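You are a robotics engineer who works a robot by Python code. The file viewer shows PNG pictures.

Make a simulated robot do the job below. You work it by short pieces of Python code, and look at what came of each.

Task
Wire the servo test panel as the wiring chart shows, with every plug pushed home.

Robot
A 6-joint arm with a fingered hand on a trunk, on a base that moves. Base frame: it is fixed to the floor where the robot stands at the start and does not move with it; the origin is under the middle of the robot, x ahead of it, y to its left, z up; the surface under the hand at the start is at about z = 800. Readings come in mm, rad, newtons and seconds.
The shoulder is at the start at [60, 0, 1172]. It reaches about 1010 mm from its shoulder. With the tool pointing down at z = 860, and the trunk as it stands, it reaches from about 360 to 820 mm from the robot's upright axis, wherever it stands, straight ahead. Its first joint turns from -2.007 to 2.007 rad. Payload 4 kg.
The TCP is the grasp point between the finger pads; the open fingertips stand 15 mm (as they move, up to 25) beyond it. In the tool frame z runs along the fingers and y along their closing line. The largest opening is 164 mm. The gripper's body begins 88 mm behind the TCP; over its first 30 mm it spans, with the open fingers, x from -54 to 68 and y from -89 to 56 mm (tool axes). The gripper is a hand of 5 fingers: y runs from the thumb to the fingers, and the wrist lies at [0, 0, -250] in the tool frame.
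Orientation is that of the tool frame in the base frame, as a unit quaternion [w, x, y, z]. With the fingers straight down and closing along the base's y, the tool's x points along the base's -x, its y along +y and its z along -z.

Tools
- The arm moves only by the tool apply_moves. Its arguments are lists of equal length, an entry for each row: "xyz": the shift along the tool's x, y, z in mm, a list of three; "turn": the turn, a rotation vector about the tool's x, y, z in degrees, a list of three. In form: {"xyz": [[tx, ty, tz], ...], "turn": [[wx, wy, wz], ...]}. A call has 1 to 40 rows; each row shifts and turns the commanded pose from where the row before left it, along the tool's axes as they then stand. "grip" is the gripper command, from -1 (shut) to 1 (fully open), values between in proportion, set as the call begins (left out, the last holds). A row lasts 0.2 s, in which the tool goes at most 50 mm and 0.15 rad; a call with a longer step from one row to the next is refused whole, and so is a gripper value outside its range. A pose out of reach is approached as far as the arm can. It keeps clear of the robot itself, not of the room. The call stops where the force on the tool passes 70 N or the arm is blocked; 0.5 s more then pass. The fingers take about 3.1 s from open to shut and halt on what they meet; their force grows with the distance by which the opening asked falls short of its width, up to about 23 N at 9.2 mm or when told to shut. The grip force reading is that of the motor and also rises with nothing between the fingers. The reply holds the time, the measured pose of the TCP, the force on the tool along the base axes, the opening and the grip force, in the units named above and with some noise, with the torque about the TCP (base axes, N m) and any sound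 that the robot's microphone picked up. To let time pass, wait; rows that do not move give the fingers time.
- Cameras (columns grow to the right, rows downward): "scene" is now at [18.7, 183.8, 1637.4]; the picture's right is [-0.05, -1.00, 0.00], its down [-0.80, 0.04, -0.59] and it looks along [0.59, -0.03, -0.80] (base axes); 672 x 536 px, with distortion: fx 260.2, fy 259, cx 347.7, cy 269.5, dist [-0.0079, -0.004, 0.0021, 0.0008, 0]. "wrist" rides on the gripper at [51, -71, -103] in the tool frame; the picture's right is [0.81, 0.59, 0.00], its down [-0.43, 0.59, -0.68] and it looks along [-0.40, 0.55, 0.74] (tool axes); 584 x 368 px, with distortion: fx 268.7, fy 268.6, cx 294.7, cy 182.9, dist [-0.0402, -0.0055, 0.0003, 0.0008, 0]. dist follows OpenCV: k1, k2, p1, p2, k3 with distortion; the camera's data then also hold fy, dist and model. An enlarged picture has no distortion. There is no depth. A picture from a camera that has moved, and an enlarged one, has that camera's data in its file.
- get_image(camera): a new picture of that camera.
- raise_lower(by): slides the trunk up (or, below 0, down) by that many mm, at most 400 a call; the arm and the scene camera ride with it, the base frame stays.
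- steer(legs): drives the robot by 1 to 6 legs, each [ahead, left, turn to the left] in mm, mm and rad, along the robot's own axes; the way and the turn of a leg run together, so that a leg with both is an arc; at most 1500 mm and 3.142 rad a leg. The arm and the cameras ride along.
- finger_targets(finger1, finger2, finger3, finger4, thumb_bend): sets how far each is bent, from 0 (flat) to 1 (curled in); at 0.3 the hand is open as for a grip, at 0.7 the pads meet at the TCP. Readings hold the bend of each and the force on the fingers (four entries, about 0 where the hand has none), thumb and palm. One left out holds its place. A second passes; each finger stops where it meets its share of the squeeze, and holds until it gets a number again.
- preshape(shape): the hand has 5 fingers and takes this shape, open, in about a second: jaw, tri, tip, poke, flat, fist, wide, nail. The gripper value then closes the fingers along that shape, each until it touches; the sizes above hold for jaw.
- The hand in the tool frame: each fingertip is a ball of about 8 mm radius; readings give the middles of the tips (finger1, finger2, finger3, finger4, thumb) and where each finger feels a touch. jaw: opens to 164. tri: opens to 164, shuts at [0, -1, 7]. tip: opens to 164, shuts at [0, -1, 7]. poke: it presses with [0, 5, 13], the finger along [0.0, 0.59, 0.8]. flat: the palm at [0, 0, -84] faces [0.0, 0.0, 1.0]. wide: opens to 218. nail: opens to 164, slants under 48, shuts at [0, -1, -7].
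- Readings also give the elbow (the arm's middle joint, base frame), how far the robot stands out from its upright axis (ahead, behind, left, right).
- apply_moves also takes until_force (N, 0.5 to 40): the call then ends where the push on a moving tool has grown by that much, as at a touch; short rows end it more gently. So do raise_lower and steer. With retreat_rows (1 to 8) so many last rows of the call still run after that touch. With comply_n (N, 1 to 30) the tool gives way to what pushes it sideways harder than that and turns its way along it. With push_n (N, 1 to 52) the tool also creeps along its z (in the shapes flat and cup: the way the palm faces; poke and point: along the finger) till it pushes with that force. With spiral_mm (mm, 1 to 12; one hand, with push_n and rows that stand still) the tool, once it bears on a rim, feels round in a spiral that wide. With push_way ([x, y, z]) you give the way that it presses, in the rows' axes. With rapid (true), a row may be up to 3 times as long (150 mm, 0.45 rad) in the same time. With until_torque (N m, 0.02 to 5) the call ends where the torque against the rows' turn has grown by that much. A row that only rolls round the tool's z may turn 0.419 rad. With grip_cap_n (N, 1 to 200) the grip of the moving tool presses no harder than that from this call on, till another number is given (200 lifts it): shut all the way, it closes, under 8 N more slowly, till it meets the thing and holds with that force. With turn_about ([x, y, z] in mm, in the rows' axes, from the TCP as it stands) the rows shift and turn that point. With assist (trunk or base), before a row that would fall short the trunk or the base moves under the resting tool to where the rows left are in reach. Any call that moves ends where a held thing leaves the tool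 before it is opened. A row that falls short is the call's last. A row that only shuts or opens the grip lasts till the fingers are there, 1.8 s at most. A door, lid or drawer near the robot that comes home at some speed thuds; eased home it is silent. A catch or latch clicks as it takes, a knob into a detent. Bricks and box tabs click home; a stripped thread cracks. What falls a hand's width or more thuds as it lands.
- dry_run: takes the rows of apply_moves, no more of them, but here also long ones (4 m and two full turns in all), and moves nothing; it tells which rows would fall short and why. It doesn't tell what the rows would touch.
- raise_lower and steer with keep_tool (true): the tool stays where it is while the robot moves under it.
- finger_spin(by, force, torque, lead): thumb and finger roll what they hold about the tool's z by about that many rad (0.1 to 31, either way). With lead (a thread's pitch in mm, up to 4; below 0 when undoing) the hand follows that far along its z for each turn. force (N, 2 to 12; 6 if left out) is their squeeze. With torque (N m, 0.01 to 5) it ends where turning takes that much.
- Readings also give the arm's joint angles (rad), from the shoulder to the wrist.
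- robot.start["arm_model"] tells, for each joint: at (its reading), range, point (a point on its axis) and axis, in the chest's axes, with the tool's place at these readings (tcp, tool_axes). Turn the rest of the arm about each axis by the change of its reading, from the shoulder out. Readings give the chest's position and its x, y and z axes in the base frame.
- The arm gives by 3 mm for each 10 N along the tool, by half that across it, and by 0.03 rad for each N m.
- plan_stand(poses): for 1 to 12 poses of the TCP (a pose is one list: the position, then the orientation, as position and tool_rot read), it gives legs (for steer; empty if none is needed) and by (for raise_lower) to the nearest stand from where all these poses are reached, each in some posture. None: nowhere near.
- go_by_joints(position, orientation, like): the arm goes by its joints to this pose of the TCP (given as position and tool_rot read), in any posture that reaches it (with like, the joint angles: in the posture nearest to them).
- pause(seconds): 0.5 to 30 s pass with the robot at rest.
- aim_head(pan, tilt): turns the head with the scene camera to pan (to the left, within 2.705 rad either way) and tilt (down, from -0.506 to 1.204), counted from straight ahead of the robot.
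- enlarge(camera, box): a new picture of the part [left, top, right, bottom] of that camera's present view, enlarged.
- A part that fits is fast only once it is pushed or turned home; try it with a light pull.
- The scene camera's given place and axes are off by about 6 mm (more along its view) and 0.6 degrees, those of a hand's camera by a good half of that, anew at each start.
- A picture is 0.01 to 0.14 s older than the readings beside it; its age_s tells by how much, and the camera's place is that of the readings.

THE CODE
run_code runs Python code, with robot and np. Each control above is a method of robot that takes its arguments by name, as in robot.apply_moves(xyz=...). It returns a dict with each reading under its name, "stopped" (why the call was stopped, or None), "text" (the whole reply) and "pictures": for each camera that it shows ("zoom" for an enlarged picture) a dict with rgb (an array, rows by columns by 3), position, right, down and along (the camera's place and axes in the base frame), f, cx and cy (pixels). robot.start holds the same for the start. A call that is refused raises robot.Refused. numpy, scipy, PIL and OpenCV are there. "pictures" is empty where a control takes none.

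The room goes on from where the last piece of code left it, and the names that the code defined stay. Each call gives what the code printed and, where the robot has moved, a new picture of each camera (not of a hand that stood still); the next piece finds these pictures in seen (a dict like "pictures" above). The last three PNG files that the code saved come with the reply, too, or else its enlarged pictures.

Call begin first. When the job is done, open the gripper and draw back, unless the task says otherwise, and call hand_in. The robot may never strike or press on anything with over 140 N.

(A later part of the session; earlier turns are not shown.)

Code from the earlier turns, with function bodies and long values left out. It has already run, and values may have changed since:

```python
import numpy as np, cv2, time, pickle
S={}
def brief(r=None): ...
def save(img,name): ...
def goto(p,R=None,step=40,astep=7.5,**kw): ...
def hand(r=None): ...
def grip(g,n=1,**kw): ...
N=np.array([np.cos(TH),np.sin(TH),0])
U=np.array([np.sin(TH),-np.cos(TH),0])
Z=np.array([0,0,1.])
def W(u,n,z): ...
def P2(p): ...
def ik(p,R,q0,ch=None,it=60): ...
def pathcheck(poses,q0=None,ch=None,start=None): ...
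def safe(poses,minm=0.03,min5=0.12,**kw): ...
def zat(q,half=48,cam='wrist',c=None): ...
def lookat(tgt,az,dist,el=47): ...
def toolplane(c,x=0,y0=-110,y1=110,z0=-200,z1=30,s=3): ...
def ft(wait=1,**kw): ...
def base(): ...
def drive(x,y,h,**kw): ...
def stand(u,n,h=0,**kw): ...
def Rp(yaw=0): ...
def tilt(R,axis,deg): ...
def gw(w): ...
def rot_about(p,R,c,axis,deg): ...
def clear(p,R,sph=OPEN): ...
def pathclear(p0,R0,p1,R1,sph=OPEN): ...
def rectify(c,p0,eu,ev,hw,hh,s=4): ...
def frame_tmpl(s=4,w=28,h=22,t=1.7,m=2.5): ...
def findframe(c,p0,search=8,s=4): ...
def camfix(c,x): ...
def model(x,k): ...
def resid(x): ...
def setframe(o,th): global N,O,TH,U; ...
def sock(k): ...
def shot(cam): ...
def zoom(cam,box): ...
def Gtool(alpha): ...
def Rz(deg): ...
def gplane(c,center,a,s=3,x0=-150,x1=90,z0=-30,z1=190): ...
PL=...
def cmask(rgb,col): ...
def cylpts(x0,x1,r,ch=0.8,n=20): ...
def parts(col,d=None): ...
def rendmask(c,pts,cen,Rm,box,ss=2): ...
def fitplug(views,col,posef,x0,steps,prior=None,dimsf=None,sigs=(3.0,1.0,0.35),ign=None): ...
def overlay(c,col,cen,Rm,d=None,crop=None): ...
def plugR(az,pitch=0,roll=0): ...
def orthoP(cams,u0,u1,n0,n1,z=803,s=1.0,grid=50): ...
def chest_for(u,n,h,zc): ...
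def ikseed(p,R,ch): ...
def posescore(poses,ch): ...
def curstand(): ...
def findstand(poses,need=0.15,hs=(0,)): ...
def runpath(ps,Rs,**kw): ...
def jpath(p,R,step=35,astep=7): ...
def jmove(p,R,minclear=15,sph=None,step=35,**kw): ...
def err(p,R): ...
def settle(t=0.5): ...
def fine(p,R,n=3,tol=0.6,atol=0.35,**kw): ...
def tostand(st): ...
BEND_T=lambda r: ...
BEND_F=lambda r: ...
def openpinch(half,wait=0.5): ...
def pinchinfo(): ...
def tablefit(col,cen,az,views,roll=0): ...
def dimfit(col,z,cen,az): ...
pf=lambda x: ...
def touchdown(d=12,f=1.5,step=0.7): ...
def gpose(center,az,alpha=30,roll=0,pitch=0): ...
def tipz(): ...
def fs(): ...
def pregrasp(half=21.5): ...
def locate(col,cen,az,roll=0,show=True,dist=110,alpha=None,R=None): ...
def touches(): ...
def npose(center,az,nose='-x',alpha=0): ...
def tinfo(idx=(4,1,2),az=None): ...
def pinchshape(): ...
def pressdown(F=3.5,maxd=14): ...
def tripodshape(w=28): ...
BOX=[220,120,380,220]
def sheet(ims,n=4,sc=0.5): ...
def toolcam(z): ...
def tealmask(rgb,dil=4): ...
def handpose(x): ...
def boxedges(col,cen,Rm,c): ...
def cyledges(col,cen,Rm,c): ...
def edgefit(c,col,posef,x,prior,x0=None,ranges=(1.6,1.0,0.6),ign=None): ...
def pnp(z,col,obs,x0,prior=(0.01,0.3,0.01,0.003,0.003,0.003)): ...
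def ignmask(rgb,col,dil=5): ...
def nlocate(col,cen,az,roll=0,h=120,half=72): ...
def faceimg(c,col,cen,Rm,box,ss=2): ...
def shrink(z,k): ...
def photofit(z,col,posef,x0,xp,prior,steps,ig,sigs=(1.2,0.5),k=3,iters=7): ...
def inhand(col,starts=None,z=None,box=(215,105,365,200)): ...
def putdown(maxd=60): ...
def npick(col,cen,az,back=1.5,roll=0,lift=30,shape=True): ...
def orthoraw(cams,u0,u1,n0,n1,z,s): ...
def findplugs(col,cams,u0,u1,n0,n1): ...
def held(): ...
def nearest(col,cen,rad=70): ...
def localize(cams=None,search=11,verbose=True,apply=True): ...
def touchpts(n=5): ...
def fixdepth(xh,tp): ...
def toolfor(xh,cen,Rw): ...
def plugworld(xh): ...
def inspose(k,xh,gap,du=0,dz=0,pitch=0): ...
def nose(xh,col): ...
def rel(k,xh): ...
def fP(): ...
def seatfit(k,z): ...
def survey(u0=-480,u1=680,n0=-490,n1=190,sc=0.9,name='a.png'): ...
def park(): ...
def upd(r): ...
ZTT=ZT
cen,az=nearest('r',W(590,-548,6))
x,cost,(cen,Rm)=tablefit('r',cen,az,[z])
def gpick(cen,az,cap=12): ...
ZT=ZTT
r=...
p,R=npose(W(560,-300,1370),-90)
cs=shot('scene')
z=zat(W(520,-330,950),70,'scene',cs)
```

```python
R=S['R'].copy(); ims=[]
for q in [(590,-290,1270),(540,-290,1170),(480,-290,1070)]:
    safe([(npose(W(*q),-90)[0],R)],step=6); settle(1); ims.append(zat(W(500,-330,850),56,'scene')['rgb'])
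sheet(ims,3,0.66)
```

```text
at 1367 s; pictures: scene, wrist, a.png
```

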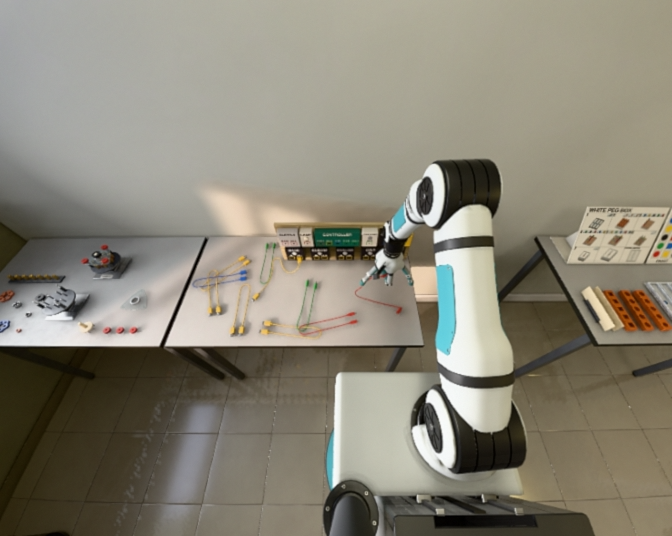

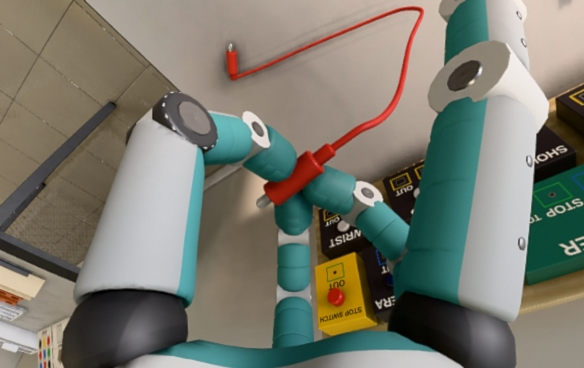

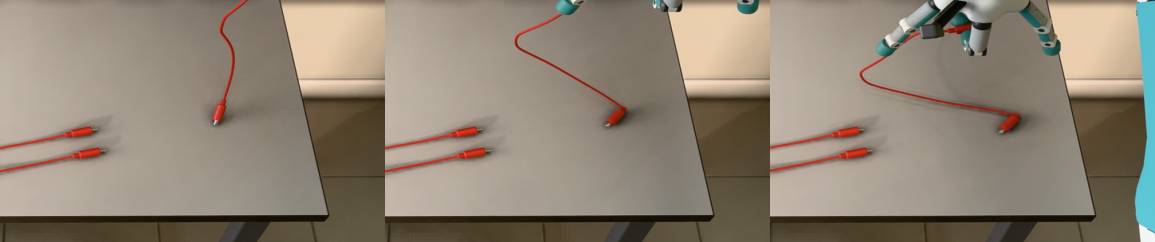

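```python
for q in [(480,-330,980),(500,-385,890),(505,-395,850)]:
    safe([(npose(W(*q),-90)[0],R)],step=6)
r=goto(S['p']-Z*50,step=3,until_force=2.5); print(r['stopped'],P2(S['p'])); settle(1)
grip(gw(30),8); settle(1); goto(S['p']+Z*130,step=6); settle(1)
z=zat(W(520,-350,805),130)
```

```text
Traceback (most recent call last):
  File "code105", line 2, in <module>
    safe([(npose(W(*q),-90)[0],R)],step=6)
    ~~~~^^^^^^^^^^^^^^^^^^^^^^^^^^^^^^^^^^
  File "code19", line 3, in safe
    if m<minm or m5<min5: raise Exception(f'path bad: margin {m} j5 {m5} q {q}')
                          ^^^^^^^^^^^^^^^^^^^^^^^^^^^^^^^^^^^^^^^^^^^^^^^^^^^^^^
Exception: path bad: margin 0.77 j5 0.07 q [-0.039  1.296  0.     1.767 -0.011  0.072  0.04 ]
at 1378 s; pictures: scene, wrist
```

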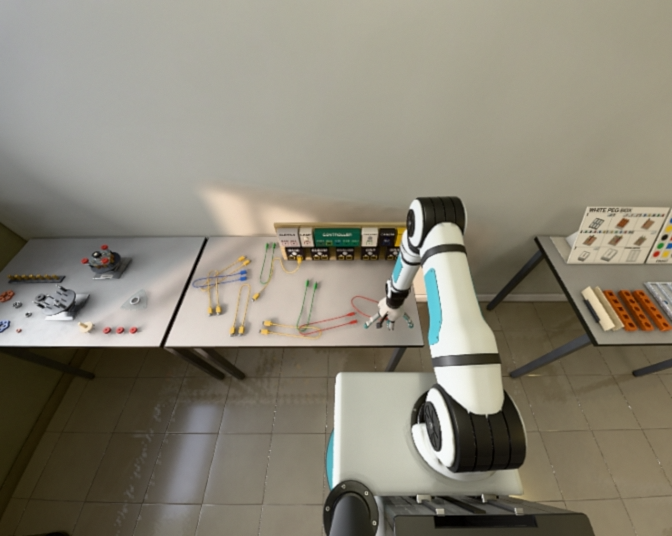

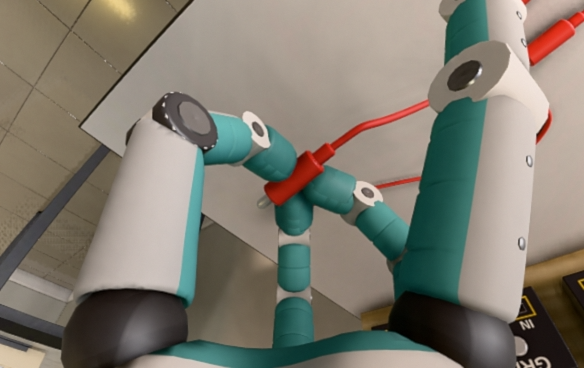

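```python
r=upd(robot.raise_lower(by=-380,keep_tool=True)); print(r['stopped'],r['joint angles'])
safe([(npose(W(515,-385,840),-90)[0],R)],step=6)
r=goto(S['p']-Z*50,step=3,until_force=2.5); print(r['stopped'],P2(S['p'])); settle(1)
grip(gw(30),8); settle(1); goto(S['p']+Z*130,step=6); settle(1)
za=zoom('wrist',[150,0,480,208])
park(); upd(robot.aim_head(pan=0.25,tilt=0.85)); survey(-150,680,-490,0,1.2,'b.png'); save(za['rgb'],'a.png')
```

```text
None [-0.045, 0.222, 0.0, 2.129, 0.0, 0.785, 0.037]
stopped in row 10: the force on the tool changed by as much as was asked; the commanded pose now lies on the row's line, as far along as the tool got [ 514.201 -383.044  811.4  ]
Traceback (most recent call last):
  File "code106", line 6, in <module>
    park(); upd(robot.aim_head(pan=0.25,tilt=0.85)); survey(-150,680,-490,0,1.2,'b.png'); save(za['rgb'],'a.png')
    ~~~~^^
  File "code97", line 15, in park
    u0,n0,_,_=curstand(); p,R=npose(W(u0+380,n0+330,1150),-90); jmove(p,R)
                                                                ~~~~~^^^^^
  File "code45", line 23, in jmove
    ps,Rs=jpath(np.array(p,float),R,step); cl=min(clear(a,b,PINCH if sph is None else sph) for a,b in zip(ps,Rs))
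          ~~~~~^^^^^^^^^^^^^^^^^^^^^^^^^^
  File "code45", line 14, in jpath
    if m<0.03: raise Exception(f'limit {q1}')
               ^^^^^^^^^^^^^^^^^^^^^^^^^^^^^^
Exception: limit [ 0.947  0.052  0.     1.647 -0.     1.443 -0.954]
at 1399 s; pictures: scene, wrist, 1386_zoom.png
```

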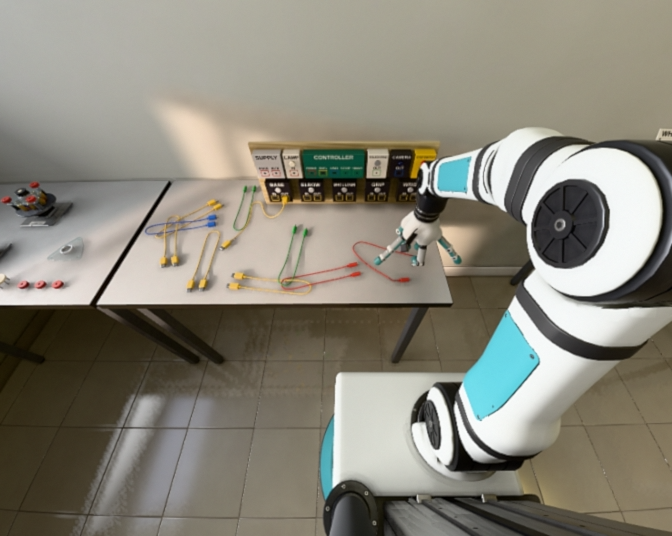

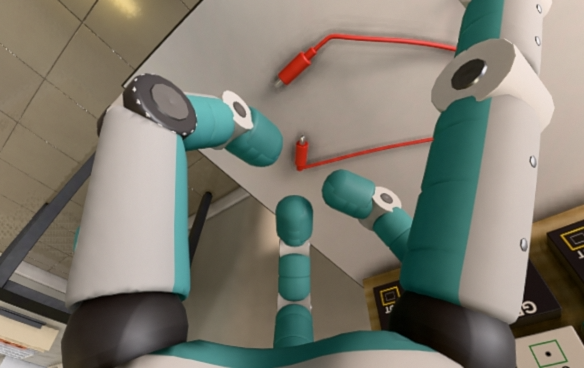

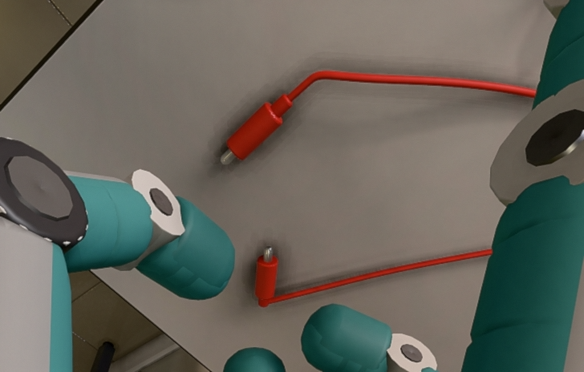

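```python
def park():
    u0,n0,_,zc=curstand(); p,R=npose(W(u0+400,n0+330,min(1150,zc-60)),-90); jmove(p,R)
def tripodshape(w=24):
    upd(robot.preshape(shape='nail')); settle(2.0); grip(gw(w),12,grip_cap_n=200); settle(0.5)
    for k in range(6):
        ft(finger4=1.0,wait=0.8)
        if S['r']['bend'][3]>0.97: break
def tz(): t=S['r']['fingertips']; return t[4][2],t[1][2],t[2][2]
def ppick(col,cen,az,back=1.5,roll=0,hroll=0,b3=0.665,bt=0.72,shape=True):
    w=PL[col]['W'] if roll==0 else PL[col]['H']
    if shape: tripodshape(w+7.5)
    x,cost,cen,Rm=nlocate(col,cen,az,roll); 
    if abs(x[2]-az)>12 or cost>25: x,cost,cen,Rm=nlocate(col,cen,x[2],roll)
    S['ims']=[S['ov']]; print('table pose',x,round(cost,1)); S['last']=(cen,x[2])
    t=np.array(S['r']['fingertips']); ym=(t[4][1]+(t[1][1]+t[2][1])/2)/2
    p,R=npose(np.r_[(cen-Rm[:,0]*back)[:2],ZT+10],x[2]); p=p-R[:,1]*(ym+1)
    safe([(p+Z*30,R)]); e=fine(p+Z*9,R); S['ims'].append(zoom('wrist',BOX)['rgb'])
    pressdown(2.5); print('down',tinfo(),S['r']['mean force'],(S['p']-p).round(1))
    zs=(S['p']+np.array(S['r']['fingertips'])@S['R'].T)[[4,1,2],2]-ZT
    if zs.min()>10 or zs.max()>12.5: print('NOT ON TABLE',zs); return False
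    ft(thumb_bend=bt,finger3=b3,wait=0.5); print('shut',tinfo(),S['r']['mean force'][2]); S['ims'].append(zoom('wrist',BOX)['rgb'])
    for k in range(3):
        goto(S['p']+Z*4); ft(thumb_bend=bt,finger3=b3,wait=0.5); print('up',tinfo(),S['r']['mean force'][2])
    goto(S['p']+Z*22,step=5); settle(); print('lifted',tinfo())
    return held()
stand(150,-800)
ok=ppick('g',W(176,-166,ZT+6.5),-7,b3=0.68,bt=0.73)
if ok:
    xh,cost=inhand('g'); print(xh,cost); S['ims'].append(S['ov'])
sheet(S['ims'])
```

```text
table pose [ 168.836 -171.457   -6.932] 2.6
down 4:[0.4, -18.7, -7.6] z807.9 f0.7 d[-1.1, 0.5, 7.8] | 1:[10.7, 15.0, -7.6] z807.9 f0.4 d[1.2, 0.5, 7.7] | 2:[-9.8, 13.8, -7.7] z808.0 f1.5 d[-0.5, -0.5, 7.0] [0.75, 0.2, 2.61] [ 1.  -0.9 -2.4]
shut 4:[0.4, -12.2, -1.6] z807.7 f10.6 d[0.8, 3.7, 3.2] | 1:[10.9, 14.0, -6.7] z812.8 f0.1 dNone | 2:[-7.9, 11.3, -2.6] z808.8 f16.2 d[2.1, -4.8, 6.2] 16.34
up 4:[0.5, -9.4, 2.0] z809.2 f17.8 d[-1.2, 3.2, 7.4] | 1:[9.6, 14.4, -7.5] z818.5 f4.1 d[1.2, -6.5, 7.0] | 2:[-8.6, 14.7, 2.1] z808.9 f2.2 d[-1.0, -5.6, 1.1] 18.6
up 4:[-0.4, -7.4, 6.2] z808.8 f14.8 d[-1.1, 4.4, 2.4] | 1:[11.4, 13.7, -6.5] z821.4 f0.0 dNone | 2:[-10.4, 13.6, 6.3] z808.8 f20.5 d[2.1, -3.6, 3.5] 18.79
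up 4:[-0.5, -2.9, 2.9] z815.8 f15.7 d[-2.6, 3.7, 5.7] | 1:[11.4, 13.7, -6.5] z825.1 f0.0 dNone | 2:[-10.2, 16.1, 10.8] z808.0 f35.0 d[0.6, -3.5, 4.1] 18.57
lifted 4:[-0.2, -0.5, 2.0] z830.0 f0.0 dNone | 1:[11.4, 13.7, -6.5] z838.5 f0.1 dNone | 2:[-8.1, 10.8, 9.8] z822.1 f0.0 dNone
at 1449 s; pictures: scene, wrist, a.png
```

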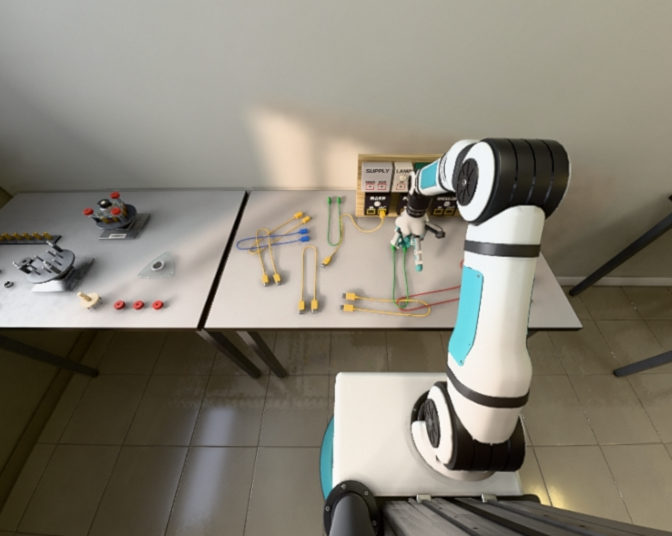

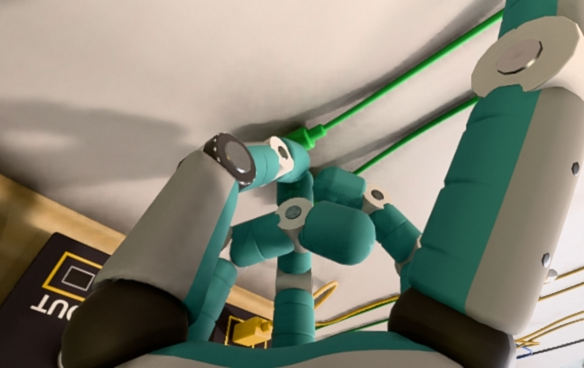

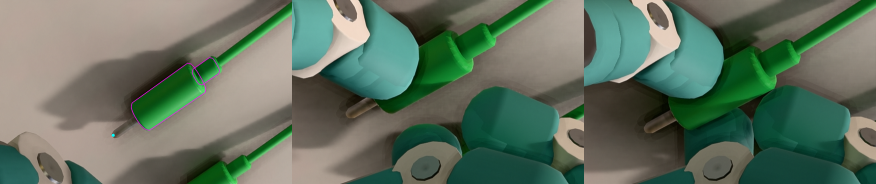

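```python
def ppick(col,cen,az,back=1.5,roll=0,shape=True,cap=12,extra=7.5,F=3.0):
    w=PL[col]['W'] if roll==0 else PL[col]['H']
    if shape: tripodshape(w+extra)
    x,cost,cen,Rm=nlocate(col,cen,az,roll); 
    if abs(x[2]-az)>12 or cost>25: x,cost,cen,Rm=nlocate(col,cen,x[2],roll)
    S['ims']=[S['ov']]; print('table pose',x,round(cost,1)); S['last']=(cen,x[2])
    t=np.array(S['r']['fingertips']); ym=(t[4][1]+(t[1][1]+t[2][1])/2)/2
    p,R=npose(np.r_[(cen-Rm[:,0]*back)[:2],ZT+10],x[2]); p=p-R[:,1]*(ym+1)
    safe([(p+Z*30,R)],grip_cap_n=cap); e=fine(p+Z*9,R); S['ims'].append(zoom('wrist',BOX)['rgb'])
    pressdown(F); print('down',tinfo(),S['r']['mean force'][2],(S['p']-p).round(1))
    zs=(S['p']+np.array(S['r']['fingertips'])@S['R'].T)[[4,1,2],2]-ZT
    if zs.min()>10 or zs.max()>12.5: print('NOT ON TABLE',zs); return False
    ft(thumb_bend=1.0,finger2=1.0,finger3=1.0,wait=0.5); print('shut',tinfo(),S['r']['mean force'][2]); S['ims'].append(zoom('wrist',BOX)['rgb'])
    goto(S['p']+Z*20,step=4); settle(); print('lifted',tinfo())
    return held()
ft(thumb_bend=0.55,finger2=0.55,finger3=0.55,wait=0.5); goto(S['p']+Z*90,step=15); tripodshape(20.5)
cen,az=nearest('g',S['last'][0],30)
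ok=ppick('g',cen,az,shape=False)
if ok:
    xh,cost=inhand('g'); print(xh,cost); S['ims'].append(S['ov'])
sheet(S['ims'])
```

```text
table pose [ 166.575 -167.916  -11.141] 2.3
down 4:[1.0, -17.5, -8.6] z808.7 f1.4 d[-0.5, 4.6, 9.2] | 1:[10.2, 15.2, -8.4] z808.5 f1.3 d[-0.3, 0.0, 8.4] | 2:[-11.3, 14.0, -7.8] z807.9 f1.1 d[0.2, 0.7, 7.8] 4.05 [-0.5  0.1 -2.6]
shut 4:[-0.3, -14.7, -6.8] z807.4 f9.6 d[2.1, 6.5, 5.5] | 1:[8.5, 12.1, -6.8] z807.4 f2.0 d[-0.1, -6.8, 0.2] | 2:[-9.5, 12.4, -7.1] z807.7 f1.3 d[0.6, -7.2, 1.3] 7.74
lifted 4:[0.0, -15.3, -4.0] z822.8 f2.4 d[0.1, 6.1, 1.3] | 1:[7.9, 11.2, -5.3] z824.1 f1.3 d[0.0, -7.1, 1.5] | 2:[-8.6, 11.6, -4.8] z823.6 f1.1 d[0.4, -7.6, 0.6]
[-0.271 -3.633 -3.912  4.261  3.772  0.003] 8.987680618727875
at 1487 s; pictures: scene, wrist, a.png
```

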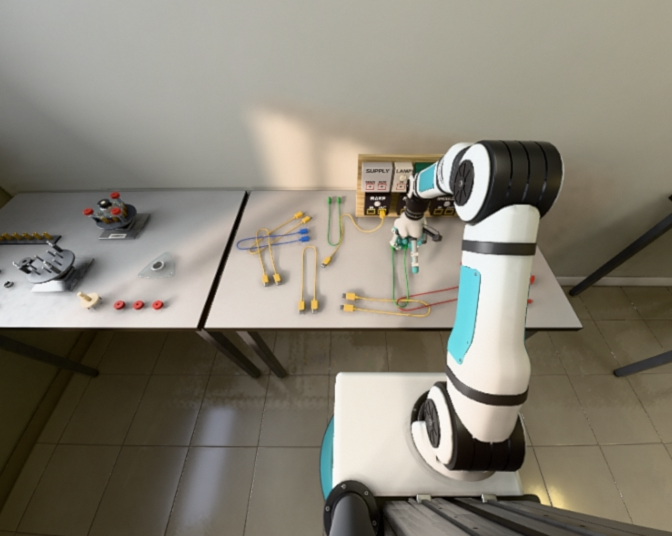

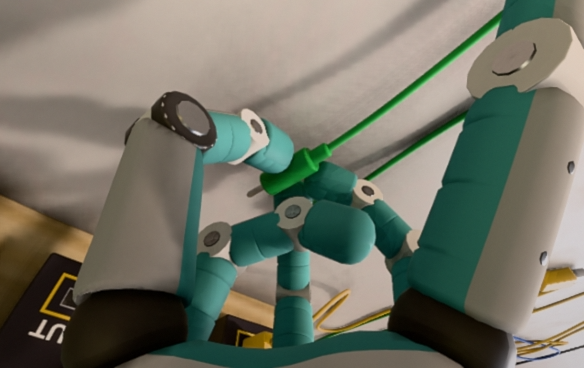

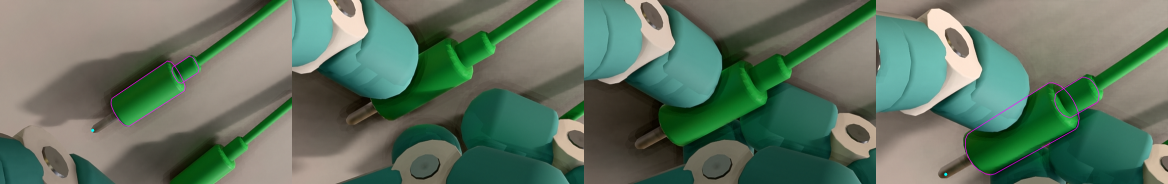

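```python
ims=[]; IB=(215,115,375,216)
def step(col,label,**kw):
    global xh
    ft(wait=0.5,**kw); 
    if not held(): print(label,'LOST',tinfo()); return False
    xh,cost=inhand(col,[xh,xh+[0,0,2,0,10,0]],box=IB); print(label,tinfo(),'\n     ',xh.round(1),round(cost,1)); ims.append(S['ov']); return True
upd(robot.apply_moves(xyz=[[0,0,-8]],turn=[[0,0,0]],grip_cap_n=200))
step('g','T',thumb_bend=1.0) and step('g','T',thumb_bend=1.0) and step('g','3',finger3=0.675) and step('g','3',finger3=0.675) and step('g','3',finger3=0.675)
sheet(ims,3,0.6)
```

```text
T 4:[-0.3, -11.8, 3.1] z824.0 f5.8 d[0.8, 4.9, 0.1] | 1:[7.7, 12.6, -4.3] z831.4 f3.4 d[1.1, -6.0, 8.7] | 2:[-7.1, 12.0, -4.4] z831.5 f2.4 d[-1.8, -6.1, 7.5] 
      [-0.8 -1.4  1.5  4.7  3.1  0. ] 9.8
T 4:[0.9, -11.2, 5.2] z821.9 f8.5 d[-0.5, 6.3, -0.5] | 1:[8.0, 13.5, -1.3] z828.4 f4.5 d[1.2, -5.7, 7.3] | 2:[-7.5, 14.1, -2.8] z829.9 f3.8 d[-2.7, -6.6, 7.8] 
      [-1.   0.1  3.8  5.1  4.6  0. ] 9.2
3 4:[-0.4, -9.8, 5.0] z822.1 f8.0 d[0.7, 5.5, -0.5] | 1:[7.9, 14.2, -2.8] z829.9 f4.0 d[2.4, -6.1, 7.3] | 2:[-10.3, 12.3, 3.2] z823.9 f5.0 d[0.9, -5.5, 3.3] 
      [-0.9  1.2  6.5  1.9 11.  -0. ] 5.7
3 4:[-0.4, -9.8, 5.0] z822.1 f8.0 d[0.4, 5.1, -0.3] | 1:[7.9, 14.2, -2.8] z829.9 f4.1 d[1.5, -6.2, 8.2] | 2:[-10.3, 12.3, 3.2] z823.9 f5.0 d[0.7, -5.3, 2.5] 
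      [-0.8  1.3  6.5  2.  10.4 -0. ] 5.8
3 4:[-0.4, -9.8, 5.0] z822.1 f8.0 d[0.4, 3.7, 0.1] | 1:[7.9, 14.2, -2.8] z829.9 f4.0 d[1.8, -5.8, 7.5] | 2:[-10.3, 12.3, 3.2] z823.9 f5.0 d[-0.1, -5.6, 2.6] 
      [-0.8  1.1  6.4  1.7 10.6 -0. ] 5.9
at 1494 s; pictures: scene, wrist, a.png
```

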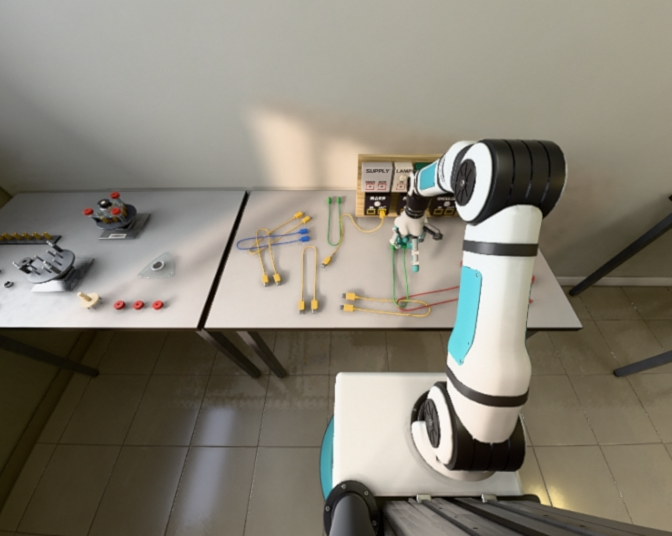

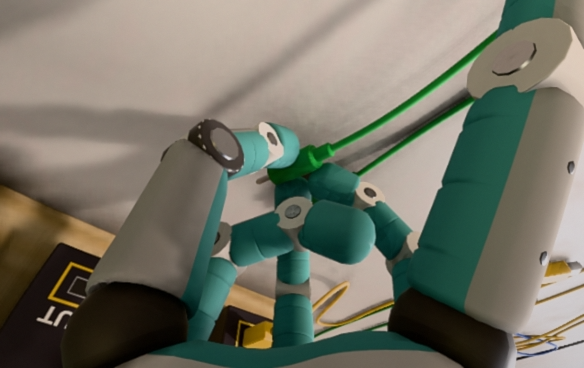

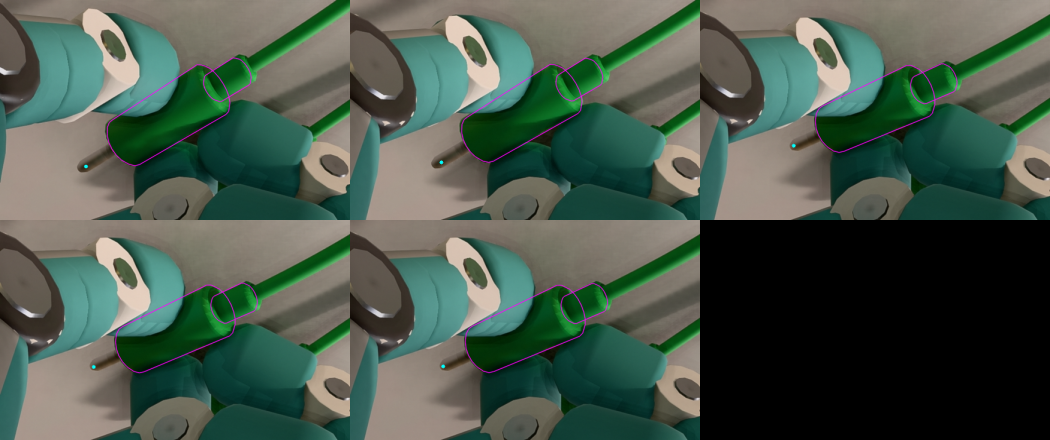

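```python
tp=touchpts(); print({k:((v-xh[:3])@handpose(xh)[1]).round(1) for k,v in tp.items()}); xg,t=fixdepth(xh,tp); print(xg,t)
K='STOP'; ent=14
p,R=inspose(K,xh,5,pitch=ent); st=findstand([(p,R),(p-N*100+Z*30,R),inspose(K,xh,-10,pitch=24)],need=0.25); print(st)
goto(S['p']+Z*60-N*30,step=10); tostand(st[0])
p,R=inspose(K,xh,80,du=-50,dz=10,pitch=ent); jmove(p,R,step=15); settle(1); c1=shot('wrist')
p,R=inspose(K,xh,45,du=-10,pitch=ent); safe([(p,R)],step=10); settle(1); c2=shot('wrist'); localize([c1,c2])
xh2,cost=inhand('g',[xh],box=IB); print(xh2,cost); ims=[S['ov']]
p,R=inspose(K,xh,6,pitch=ent); safe([(p,R)],step=4,until_force=3); print(fine(p,R),rel(K,xh),S['r']['finger forces'])
ims.append(zoom('wrist',[215,140,315,203])['rgb']); sheet(ims,2,0.9)
```

```text
{1: array([-10.5,   7.6,  -0.4]), 2: array([9.2, 5.5, 2. ]), 4: array([-1.1, -6.3,  1.1])}
[-0.469  0.712  5.693  1.712 10.6   -0.002] -0.8630429805819989
((np.float64(154.1492306900866), np.float64(-795.1442133629314), 0, 1000), np.float64(0.319583011318758), [array([ 0.291,  0.457,  0.   ,  1.471,  0.164,  0.808, -1.921]), array([ 0.35 ,  0.172,  0.   ,  1.784,  0.2  ,  0.79 , -2.004]), array([ 0.302,  0.421,  0.   ,  1.593,  0.317,  0.57 , -2.063])])
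loc ['TOUCH', 'SH_IN', 'SH_OUT', 'LAMP', 'SH_IN', 'SH_OUT'] du,dn,dz,dth [ 0.218 -0.635 -0.098  0.003] sd [0.15 0.44 0.4 ] res 2.7
[-1.672  1.889  7.421  0.869  9.313 -0.   ] 3.798659307590169
(np.float64(1.2877858841877232), np.float64(0.12250702978273763)) [ 0.91 -0.5  -5.18] [0.1, 4.3, 4.6, 0.0, 8.0, 0.1]
at 1513 s; pictures: scene, wrist, a.png
```

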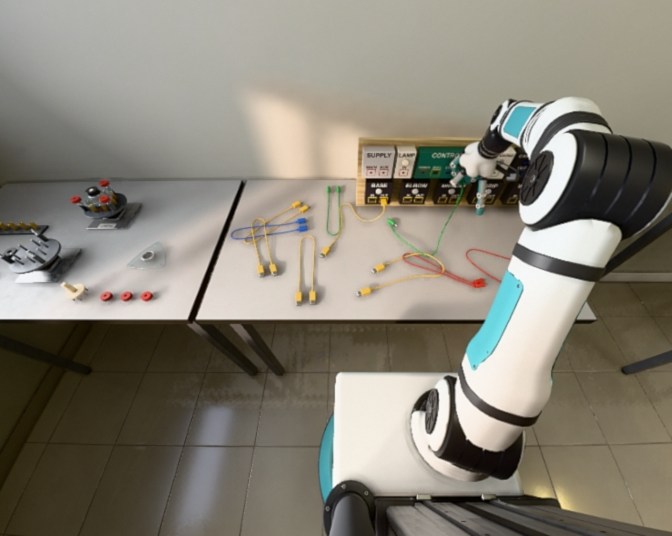

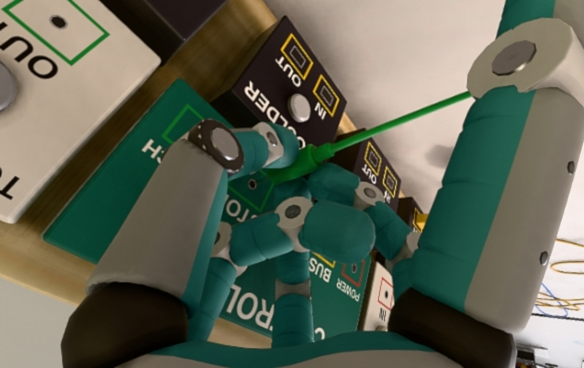

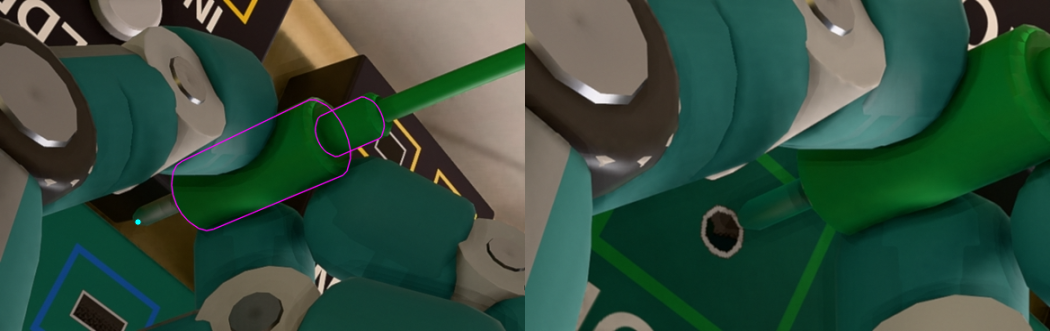

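```python
import inspect, os, time
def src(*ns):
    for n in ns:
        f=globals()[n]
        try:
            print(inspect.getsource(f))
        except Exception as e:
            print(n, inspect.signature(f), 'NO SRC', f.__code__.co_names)
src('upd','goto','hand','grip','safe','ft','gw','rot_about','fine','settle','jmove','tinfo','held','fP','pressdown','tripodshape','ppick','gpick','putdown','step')
```

```text
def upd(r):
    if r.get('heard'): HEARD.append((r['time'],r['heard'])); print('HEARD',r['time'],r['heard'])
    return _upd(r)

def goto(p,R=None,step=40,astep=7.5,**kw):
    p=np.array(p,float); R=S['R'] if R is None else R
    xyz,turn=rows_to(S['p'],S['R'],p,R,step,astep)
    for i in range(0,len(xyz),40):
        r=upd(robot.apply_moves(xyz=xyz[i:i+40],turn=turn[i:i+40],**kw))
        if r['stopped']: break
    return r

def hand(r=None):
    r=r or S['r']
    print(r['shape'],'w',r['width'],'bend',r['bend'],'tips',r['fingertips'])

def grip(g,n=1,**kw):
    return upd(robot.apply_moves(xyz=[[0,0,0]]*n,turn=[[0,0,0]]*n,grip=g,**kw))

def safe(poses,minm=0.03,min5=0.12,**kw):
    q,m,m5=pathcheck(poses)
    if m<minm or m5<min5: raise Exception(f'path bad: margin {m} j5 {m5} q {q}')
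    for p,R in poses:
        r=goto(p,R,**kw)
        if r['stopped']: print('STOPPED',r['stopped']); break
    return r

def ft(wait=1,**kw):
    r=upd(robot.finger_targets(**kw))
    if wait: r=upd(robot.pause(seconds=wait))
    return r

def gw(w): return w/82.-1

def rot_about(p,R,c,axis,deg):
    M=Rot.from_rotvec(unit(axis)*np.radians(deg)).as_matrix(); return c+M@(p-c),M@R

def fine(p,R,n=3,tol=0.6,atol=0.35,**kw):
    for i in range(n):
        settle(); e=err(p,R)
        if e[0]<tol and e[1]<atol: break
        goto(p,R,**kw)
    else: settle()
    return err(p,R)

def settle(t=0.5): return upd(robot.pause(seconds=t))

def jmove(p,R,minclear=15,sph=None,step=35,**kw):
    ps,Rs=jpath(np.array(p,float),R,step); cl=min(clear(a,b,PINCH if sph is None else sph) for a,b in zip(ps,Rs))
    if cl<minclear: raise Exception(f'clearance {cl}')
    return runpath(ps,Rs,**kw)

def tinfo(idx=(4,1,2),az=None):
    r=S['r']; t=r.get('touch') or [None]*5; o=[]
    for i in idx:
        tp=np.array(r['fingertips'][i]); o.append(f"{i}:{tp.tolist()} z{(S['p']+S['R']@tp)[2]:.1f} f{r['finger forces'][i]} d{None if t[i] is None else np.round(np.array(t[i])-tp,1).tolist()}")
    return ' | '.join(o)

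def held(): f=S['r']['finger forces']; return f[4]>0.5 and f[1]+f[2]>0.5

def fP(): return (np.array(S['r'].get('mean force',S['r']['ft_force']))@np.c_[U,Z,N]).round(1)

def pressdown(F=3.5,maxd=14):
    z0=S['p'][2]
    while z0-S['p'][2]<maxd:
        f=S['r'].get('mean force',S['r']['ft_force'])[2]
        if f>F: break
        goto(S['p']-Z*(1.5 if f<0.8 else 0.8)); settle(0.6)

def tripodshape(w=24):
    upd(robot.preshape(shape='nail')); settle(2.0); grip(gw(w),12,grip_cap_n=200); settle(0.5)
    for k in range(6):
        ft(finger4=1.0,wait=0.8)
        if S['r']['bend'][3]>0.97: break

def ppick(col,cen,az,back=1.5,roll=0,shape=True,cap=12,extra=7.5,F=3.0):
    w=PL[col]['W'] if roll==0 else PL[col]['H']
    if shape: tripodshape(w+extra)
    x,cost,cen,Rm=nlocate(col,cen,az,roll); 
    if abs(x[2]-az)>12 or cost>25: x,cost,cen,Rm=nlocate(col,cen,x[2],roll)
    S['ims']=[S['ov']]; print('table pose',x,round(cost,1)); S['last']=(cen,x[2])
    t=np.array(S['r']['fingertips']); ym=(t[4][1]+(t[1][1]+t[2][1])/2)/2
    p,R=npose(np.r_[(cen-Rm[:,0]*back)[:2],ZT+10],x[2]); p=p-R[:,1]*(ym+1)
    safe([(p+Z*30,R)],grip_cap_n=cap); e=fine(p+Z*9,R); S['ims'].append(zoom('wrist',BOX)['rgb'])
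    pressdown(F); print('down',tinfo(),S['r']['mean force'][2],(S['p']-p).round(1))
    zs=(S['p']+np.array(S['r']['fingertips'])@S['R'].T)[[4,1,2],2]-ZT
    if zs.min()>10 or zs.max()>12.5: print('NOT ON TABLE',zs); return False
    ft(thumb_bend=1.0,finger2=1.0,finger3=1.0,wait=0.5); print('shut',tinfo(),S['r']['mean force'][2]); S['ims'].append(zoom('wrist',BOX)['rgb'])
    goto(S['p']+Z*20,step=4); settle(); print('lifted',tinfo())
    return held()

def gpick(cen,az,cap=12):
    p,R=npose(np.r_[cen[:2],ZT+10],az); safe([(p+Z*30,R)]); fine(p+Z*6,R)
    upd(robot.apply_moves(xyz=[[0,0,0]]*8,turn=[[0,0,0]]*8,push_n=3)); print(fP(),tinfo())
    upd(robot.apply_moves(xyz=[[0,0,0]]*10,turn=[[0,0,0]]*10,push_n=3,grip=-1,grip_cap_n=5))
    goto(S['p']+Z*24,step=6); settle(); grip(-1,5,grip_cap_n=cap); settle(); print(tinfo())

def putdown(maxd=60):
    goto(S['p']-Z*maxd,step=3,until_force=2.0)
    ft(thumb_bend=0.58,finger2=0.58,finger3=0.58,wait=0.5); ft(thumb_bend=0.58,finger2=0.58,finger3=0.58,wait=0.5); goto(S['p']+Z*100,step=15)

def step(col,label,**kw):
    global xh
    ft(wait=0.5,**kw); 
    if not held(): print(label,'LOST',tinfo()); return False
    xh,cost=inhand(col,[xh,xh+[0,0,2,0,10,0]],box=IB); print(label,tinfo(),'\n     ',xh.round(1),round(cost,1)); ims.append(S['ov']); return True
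at 1513 s; pictures: none, as the robot has not moved
```

```python
settle(); brief(); hand(); print(tinfo(), fP()); print(xh, xh2, K, ent, rel(K,xh), rel(K,xh2))
print(S['r'].keys())
z=zoom('wrist',[215,140,315,203]); save(z['rgb'],'a.png')
s=shot('scene'); save(s['rgb'],'b.png'); save(shot('wrist')['rgb'],'c.png')
```

```text
t 1513.5 p [756.7, -93.6, 967.9] q [0.212, -0.054, 0.976, 0.019] F [-0.5, -0.9, -1.0] T [0.06, -0.03, 0.03] w 101.9 gf 8.7 ff [0.1, 4.3, 4.6, 0.0, 8.1, 0.1] stop None
fingers w 101.9 bend [0.0, 0.7, 0.68, 1.0, 0.69] tips [[113.2, -36.5, -11.0], [7.9, 14.2, -2.8], [-10.3, 12.3, 3.2], [19.6, 7.5, -47.0], [-0.4, -9.8, 5.0]]
4:[-0.4, -9.8, 5.0] z963.4 f8.1 d[0.5, 4.1, 1.5] | 1:[7.9, 14.2, -2.8] z967.4 f4.3 d[2.7, -6.7, 7.7] | 2:[-10.3, 12.3, 3.2] z969.4 f4.6 d[-0.3, -5.9, 2.6] [ 0.1 -0.3  0.1]
[-0.796  1.148  6.362  1.712 10.6   -0.002] [-1.672  1.889  7.421  0.869  9.313 -0.   ] STOP 14 [ 0.91 -0.5  -5.18] [ 0.59 -0.49 -4.08]
dict_keys(['stopped', 'text', 'time', 'position', 'tool_rot', 'ft_force', 'mean force', 'wrist_torque', 'width', 'grip_force', 'shape', 'bend', 'finger forces', 'fingertips', 'touch', 'joint angles', 'elbow', 'trunk travel left (down, up)', 'robot x, y, heading', 'stands out', 'chest position', 'chest axes', 'head pan, tilt', 'stops so far', 'pictures'])
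at 1514 s; pictures: scene, wrist, a.png, b.png, c.png
```

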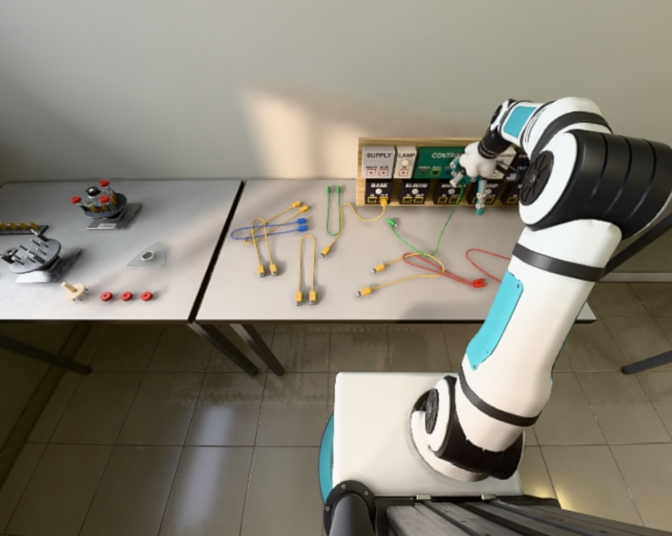

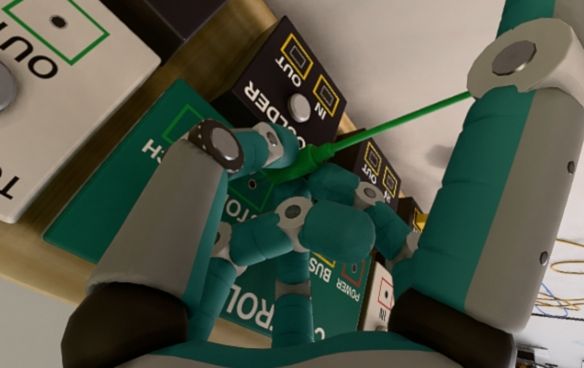

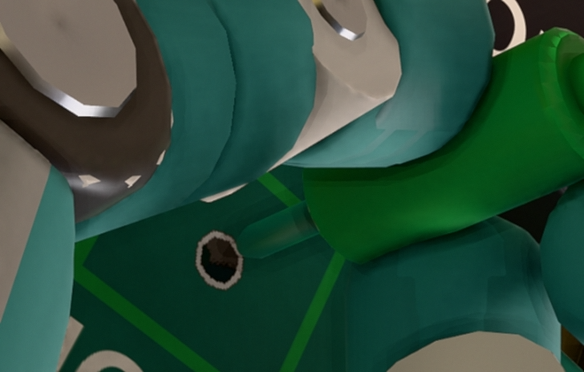

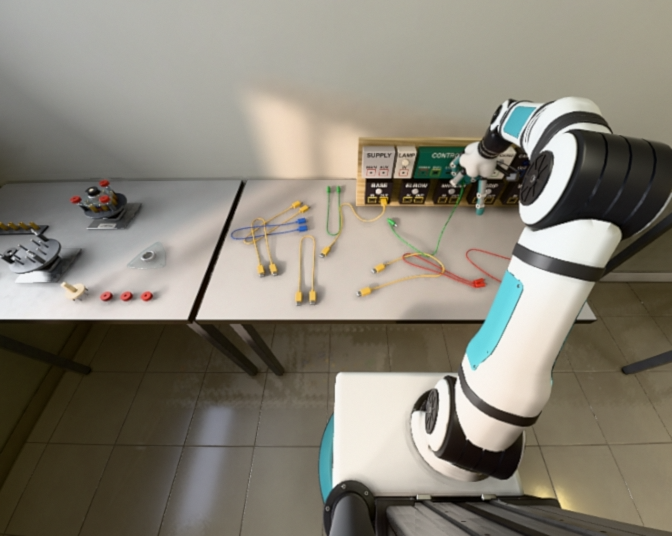

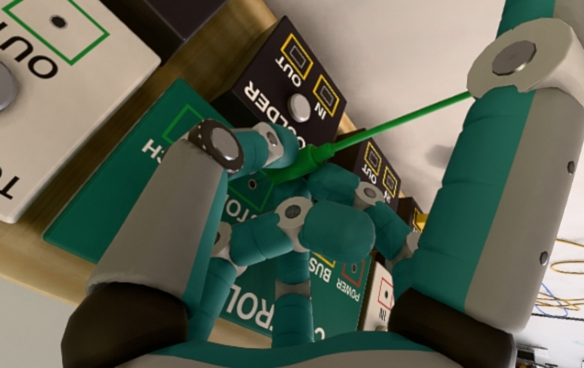

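```python
fl=sorted(os.listdir('/workdir/runs')); print(len(fl), fl[-8:])
for f in fl[-12:-4]:
    p='/workdir/runs/'+f
    if os.path.isfile(p): print('####',f); print(open(p).read()[:1800])
```

```text
1 ['start0']
at 1514 s; pictures: none, as the robot has not moved
```

```python
xh=(np.array(xh)+np.array(xh2))/2
ZB=[215,140,315,203]
def st(lbl=''):
    settle(0.6); print(lbl,'rel',rel(K,xh),'F(u,z,n)',fP(),'ff',S['r']['finger forces'],'lean',round(np.degrees(np.arcsin(S['R'][:,2]@N)),1))
ims=[]
st('start')
r=goto(S['p']+N*9,step=1.5,until_force=2.0); print(r['stopped']); st('adv'); ims.append(zoom('wrist',ZB)['rgb'])
sheet(ims,1,1.0)
```

```text
start rel [ 0.75 -0.5  -4.63] F(u,z,n) [-0.  -0.1 -0.1] ff [0.0, 4.3, 4.7, 0.1, 8.1, 0.0] lean 24.6
stopped in row 6: the force on the tool changed by as much as was asked; the commanded pose now lies on the row's line, as far along as the tool got
adv rel [-1.58 -1.3   0.95] F(u,z,n) [-0.1 -0.2 -1.9] ff [0.0, 4.3, 4.8, 0.0, 8.2, 0.0] lean 24.6
at 1516 s; pictures: scene, wrist, a.png
```

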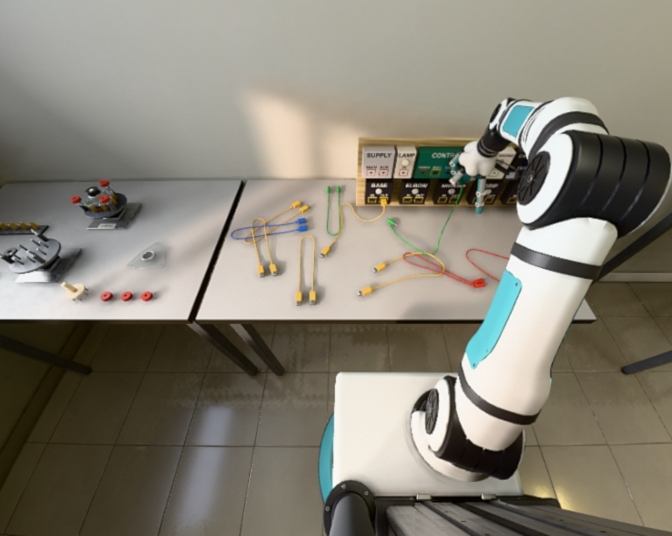

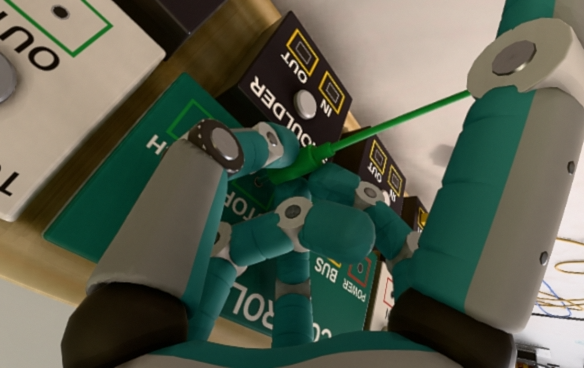

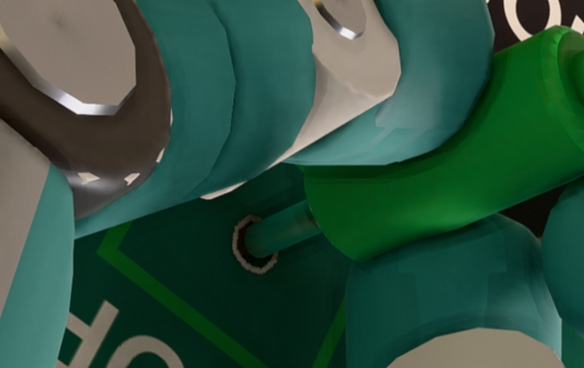

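```python
ims=[]
goto(S['p']+U*1.5+Z*1.3+N*0.5); st('corr'); ims.append(zoom('wrist',ZB)['rgb'])
a=plugworld(xh)[1][:,0]
r=goto(S['p']+a*4,step=1.0,until_force=2.5); print(r['stopped']); st('adv'); ims.append(zoom('wrist',ZB)['rgb'])
sheet(ims,2,1.0)
```

```text
corr rel [0.1  1.09 2.1 ] F(u,z,n) [-1.  -0.7 -3. ] ff [0.0, 4.4, 5.5, 0.0, 7.9, 0.0] lean 24.4
stopped in row 4: the force on the tool changed by as much as was asked; the commanded pose now lies on the row's line, as far along as the tool got
adv rel [1.15 1.18 2.88] F(u,z,n) [-0.8 -0.8 -2.2] ff [0.1, 4.2, 5.7, 0.0, 7.7, 0.1] lean 24.3
at 1520 s; pictures: scene, wrist, a.png
```

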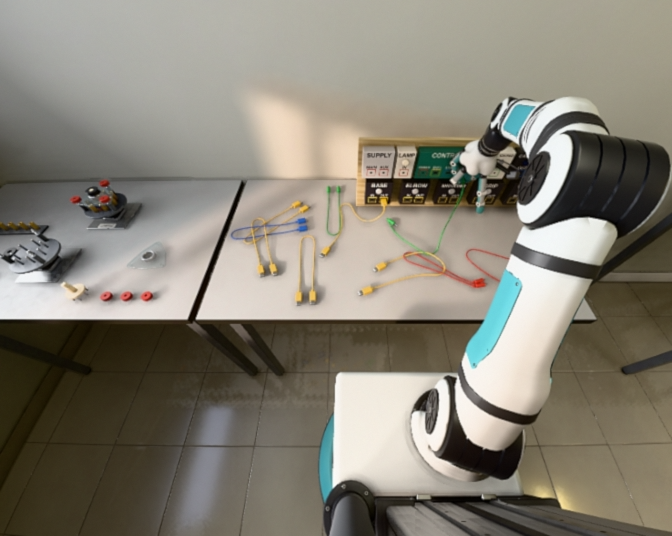

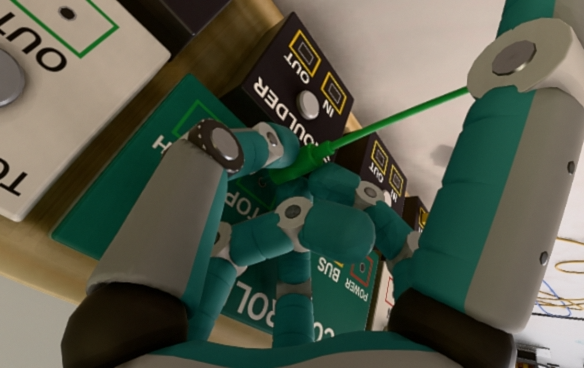

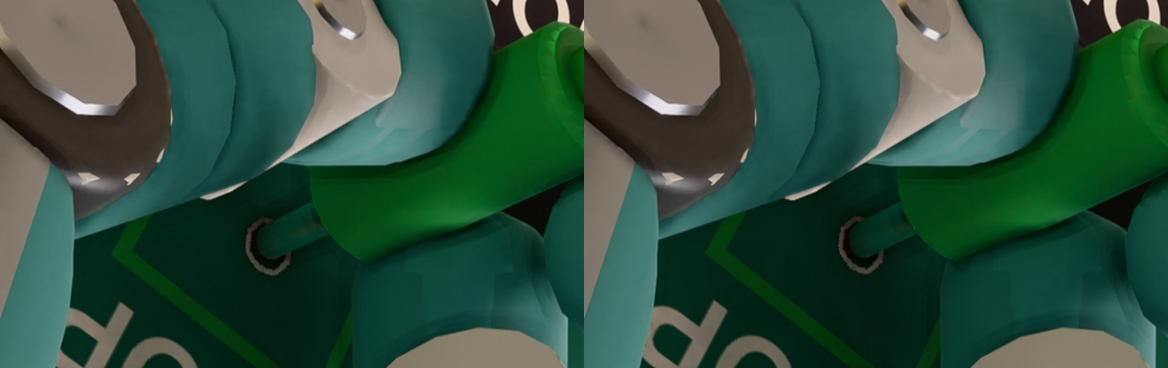

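```python
def pushmove(d,F,n=5,way=None,**kw):
    way=N if way is None else way; R=S['R']
    r=upd(robot.apply_moves(xyz=[(R.T@np.array(d,float)/n).tolist()]*n,turn=[[0,0,0]]*n,push_n=F,push_way=(R.T@way).tolist(),**kw))
    return r
ims=[]
for i in range(3):
    r=pushmove(Z*2-U*0.3*(i==0),4,5); print(r['stopped']); st(f'lev{i}'); ims.append(zoom('wrist',ZB)['rgb'])
print(r['text'][:600])
sheet(ims,3,0.7)
```

```text
None
lev0 rel [1.54 2.02 2.73] F(u,z,n) [-0.8 -1.5 -3.9] ff [0.0, 4.4, 4.1, 0.0, 8.0, 0.0] lean 24.2
None
lev1 rel [1.64 6.08 3.42] F(u,z,n) [-0.  -1.2 -2.3] ff [0.0, 4.5, 3.7, 0.0, 7.7, 0.0] lean 24.3
None
lev2 rel [0.24 7.28 4.93] F(u,z,n) [ 0.3 -0.7 -2.7] ff [0.0, 4.4, 3.2, 0.0, 7.6, 0.1] lean 24.3
time: 1524.8
position: [766.1, -91.8, 975.8]
tool_rot: [0.21, -0.055, 0.976, 0.019]
ft_force: [-2.4, -1.0, -2.1]
wrist_torque: [-0.01, 0.07, -0.05]
width: 101.9
grip_force: 7.6
shape: fingers
bend: [0.0, 0.71, 0.67, 1.0, 0.69]
finger forces: [0.0, 4.5, 3.2, 0.0, 7.6, 0.0]
fingertips: [[113.2, -36.5, -11.0], [9.7, 12.3, -3.2], [-10.8, 12.7, 3.4], [19.6, 7.5, -47.0], [-0.4, -9.8, 5.0]]
touch: [-, [10.4, 7.4, 3.5], [-9.8, 8.4, 9.4], -, [0.4, -4.8, 6.1]]
joint angles: [0.293, 0.489, 0.0, 1.4, 0.166, 0.848, -1.923]
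elbow: [270.0, -45.7, 1295.2]
joints allow a turn about the tool's z of: [4.887, -1.
at 1525 s; pictures: scene, wrist, a.png
```

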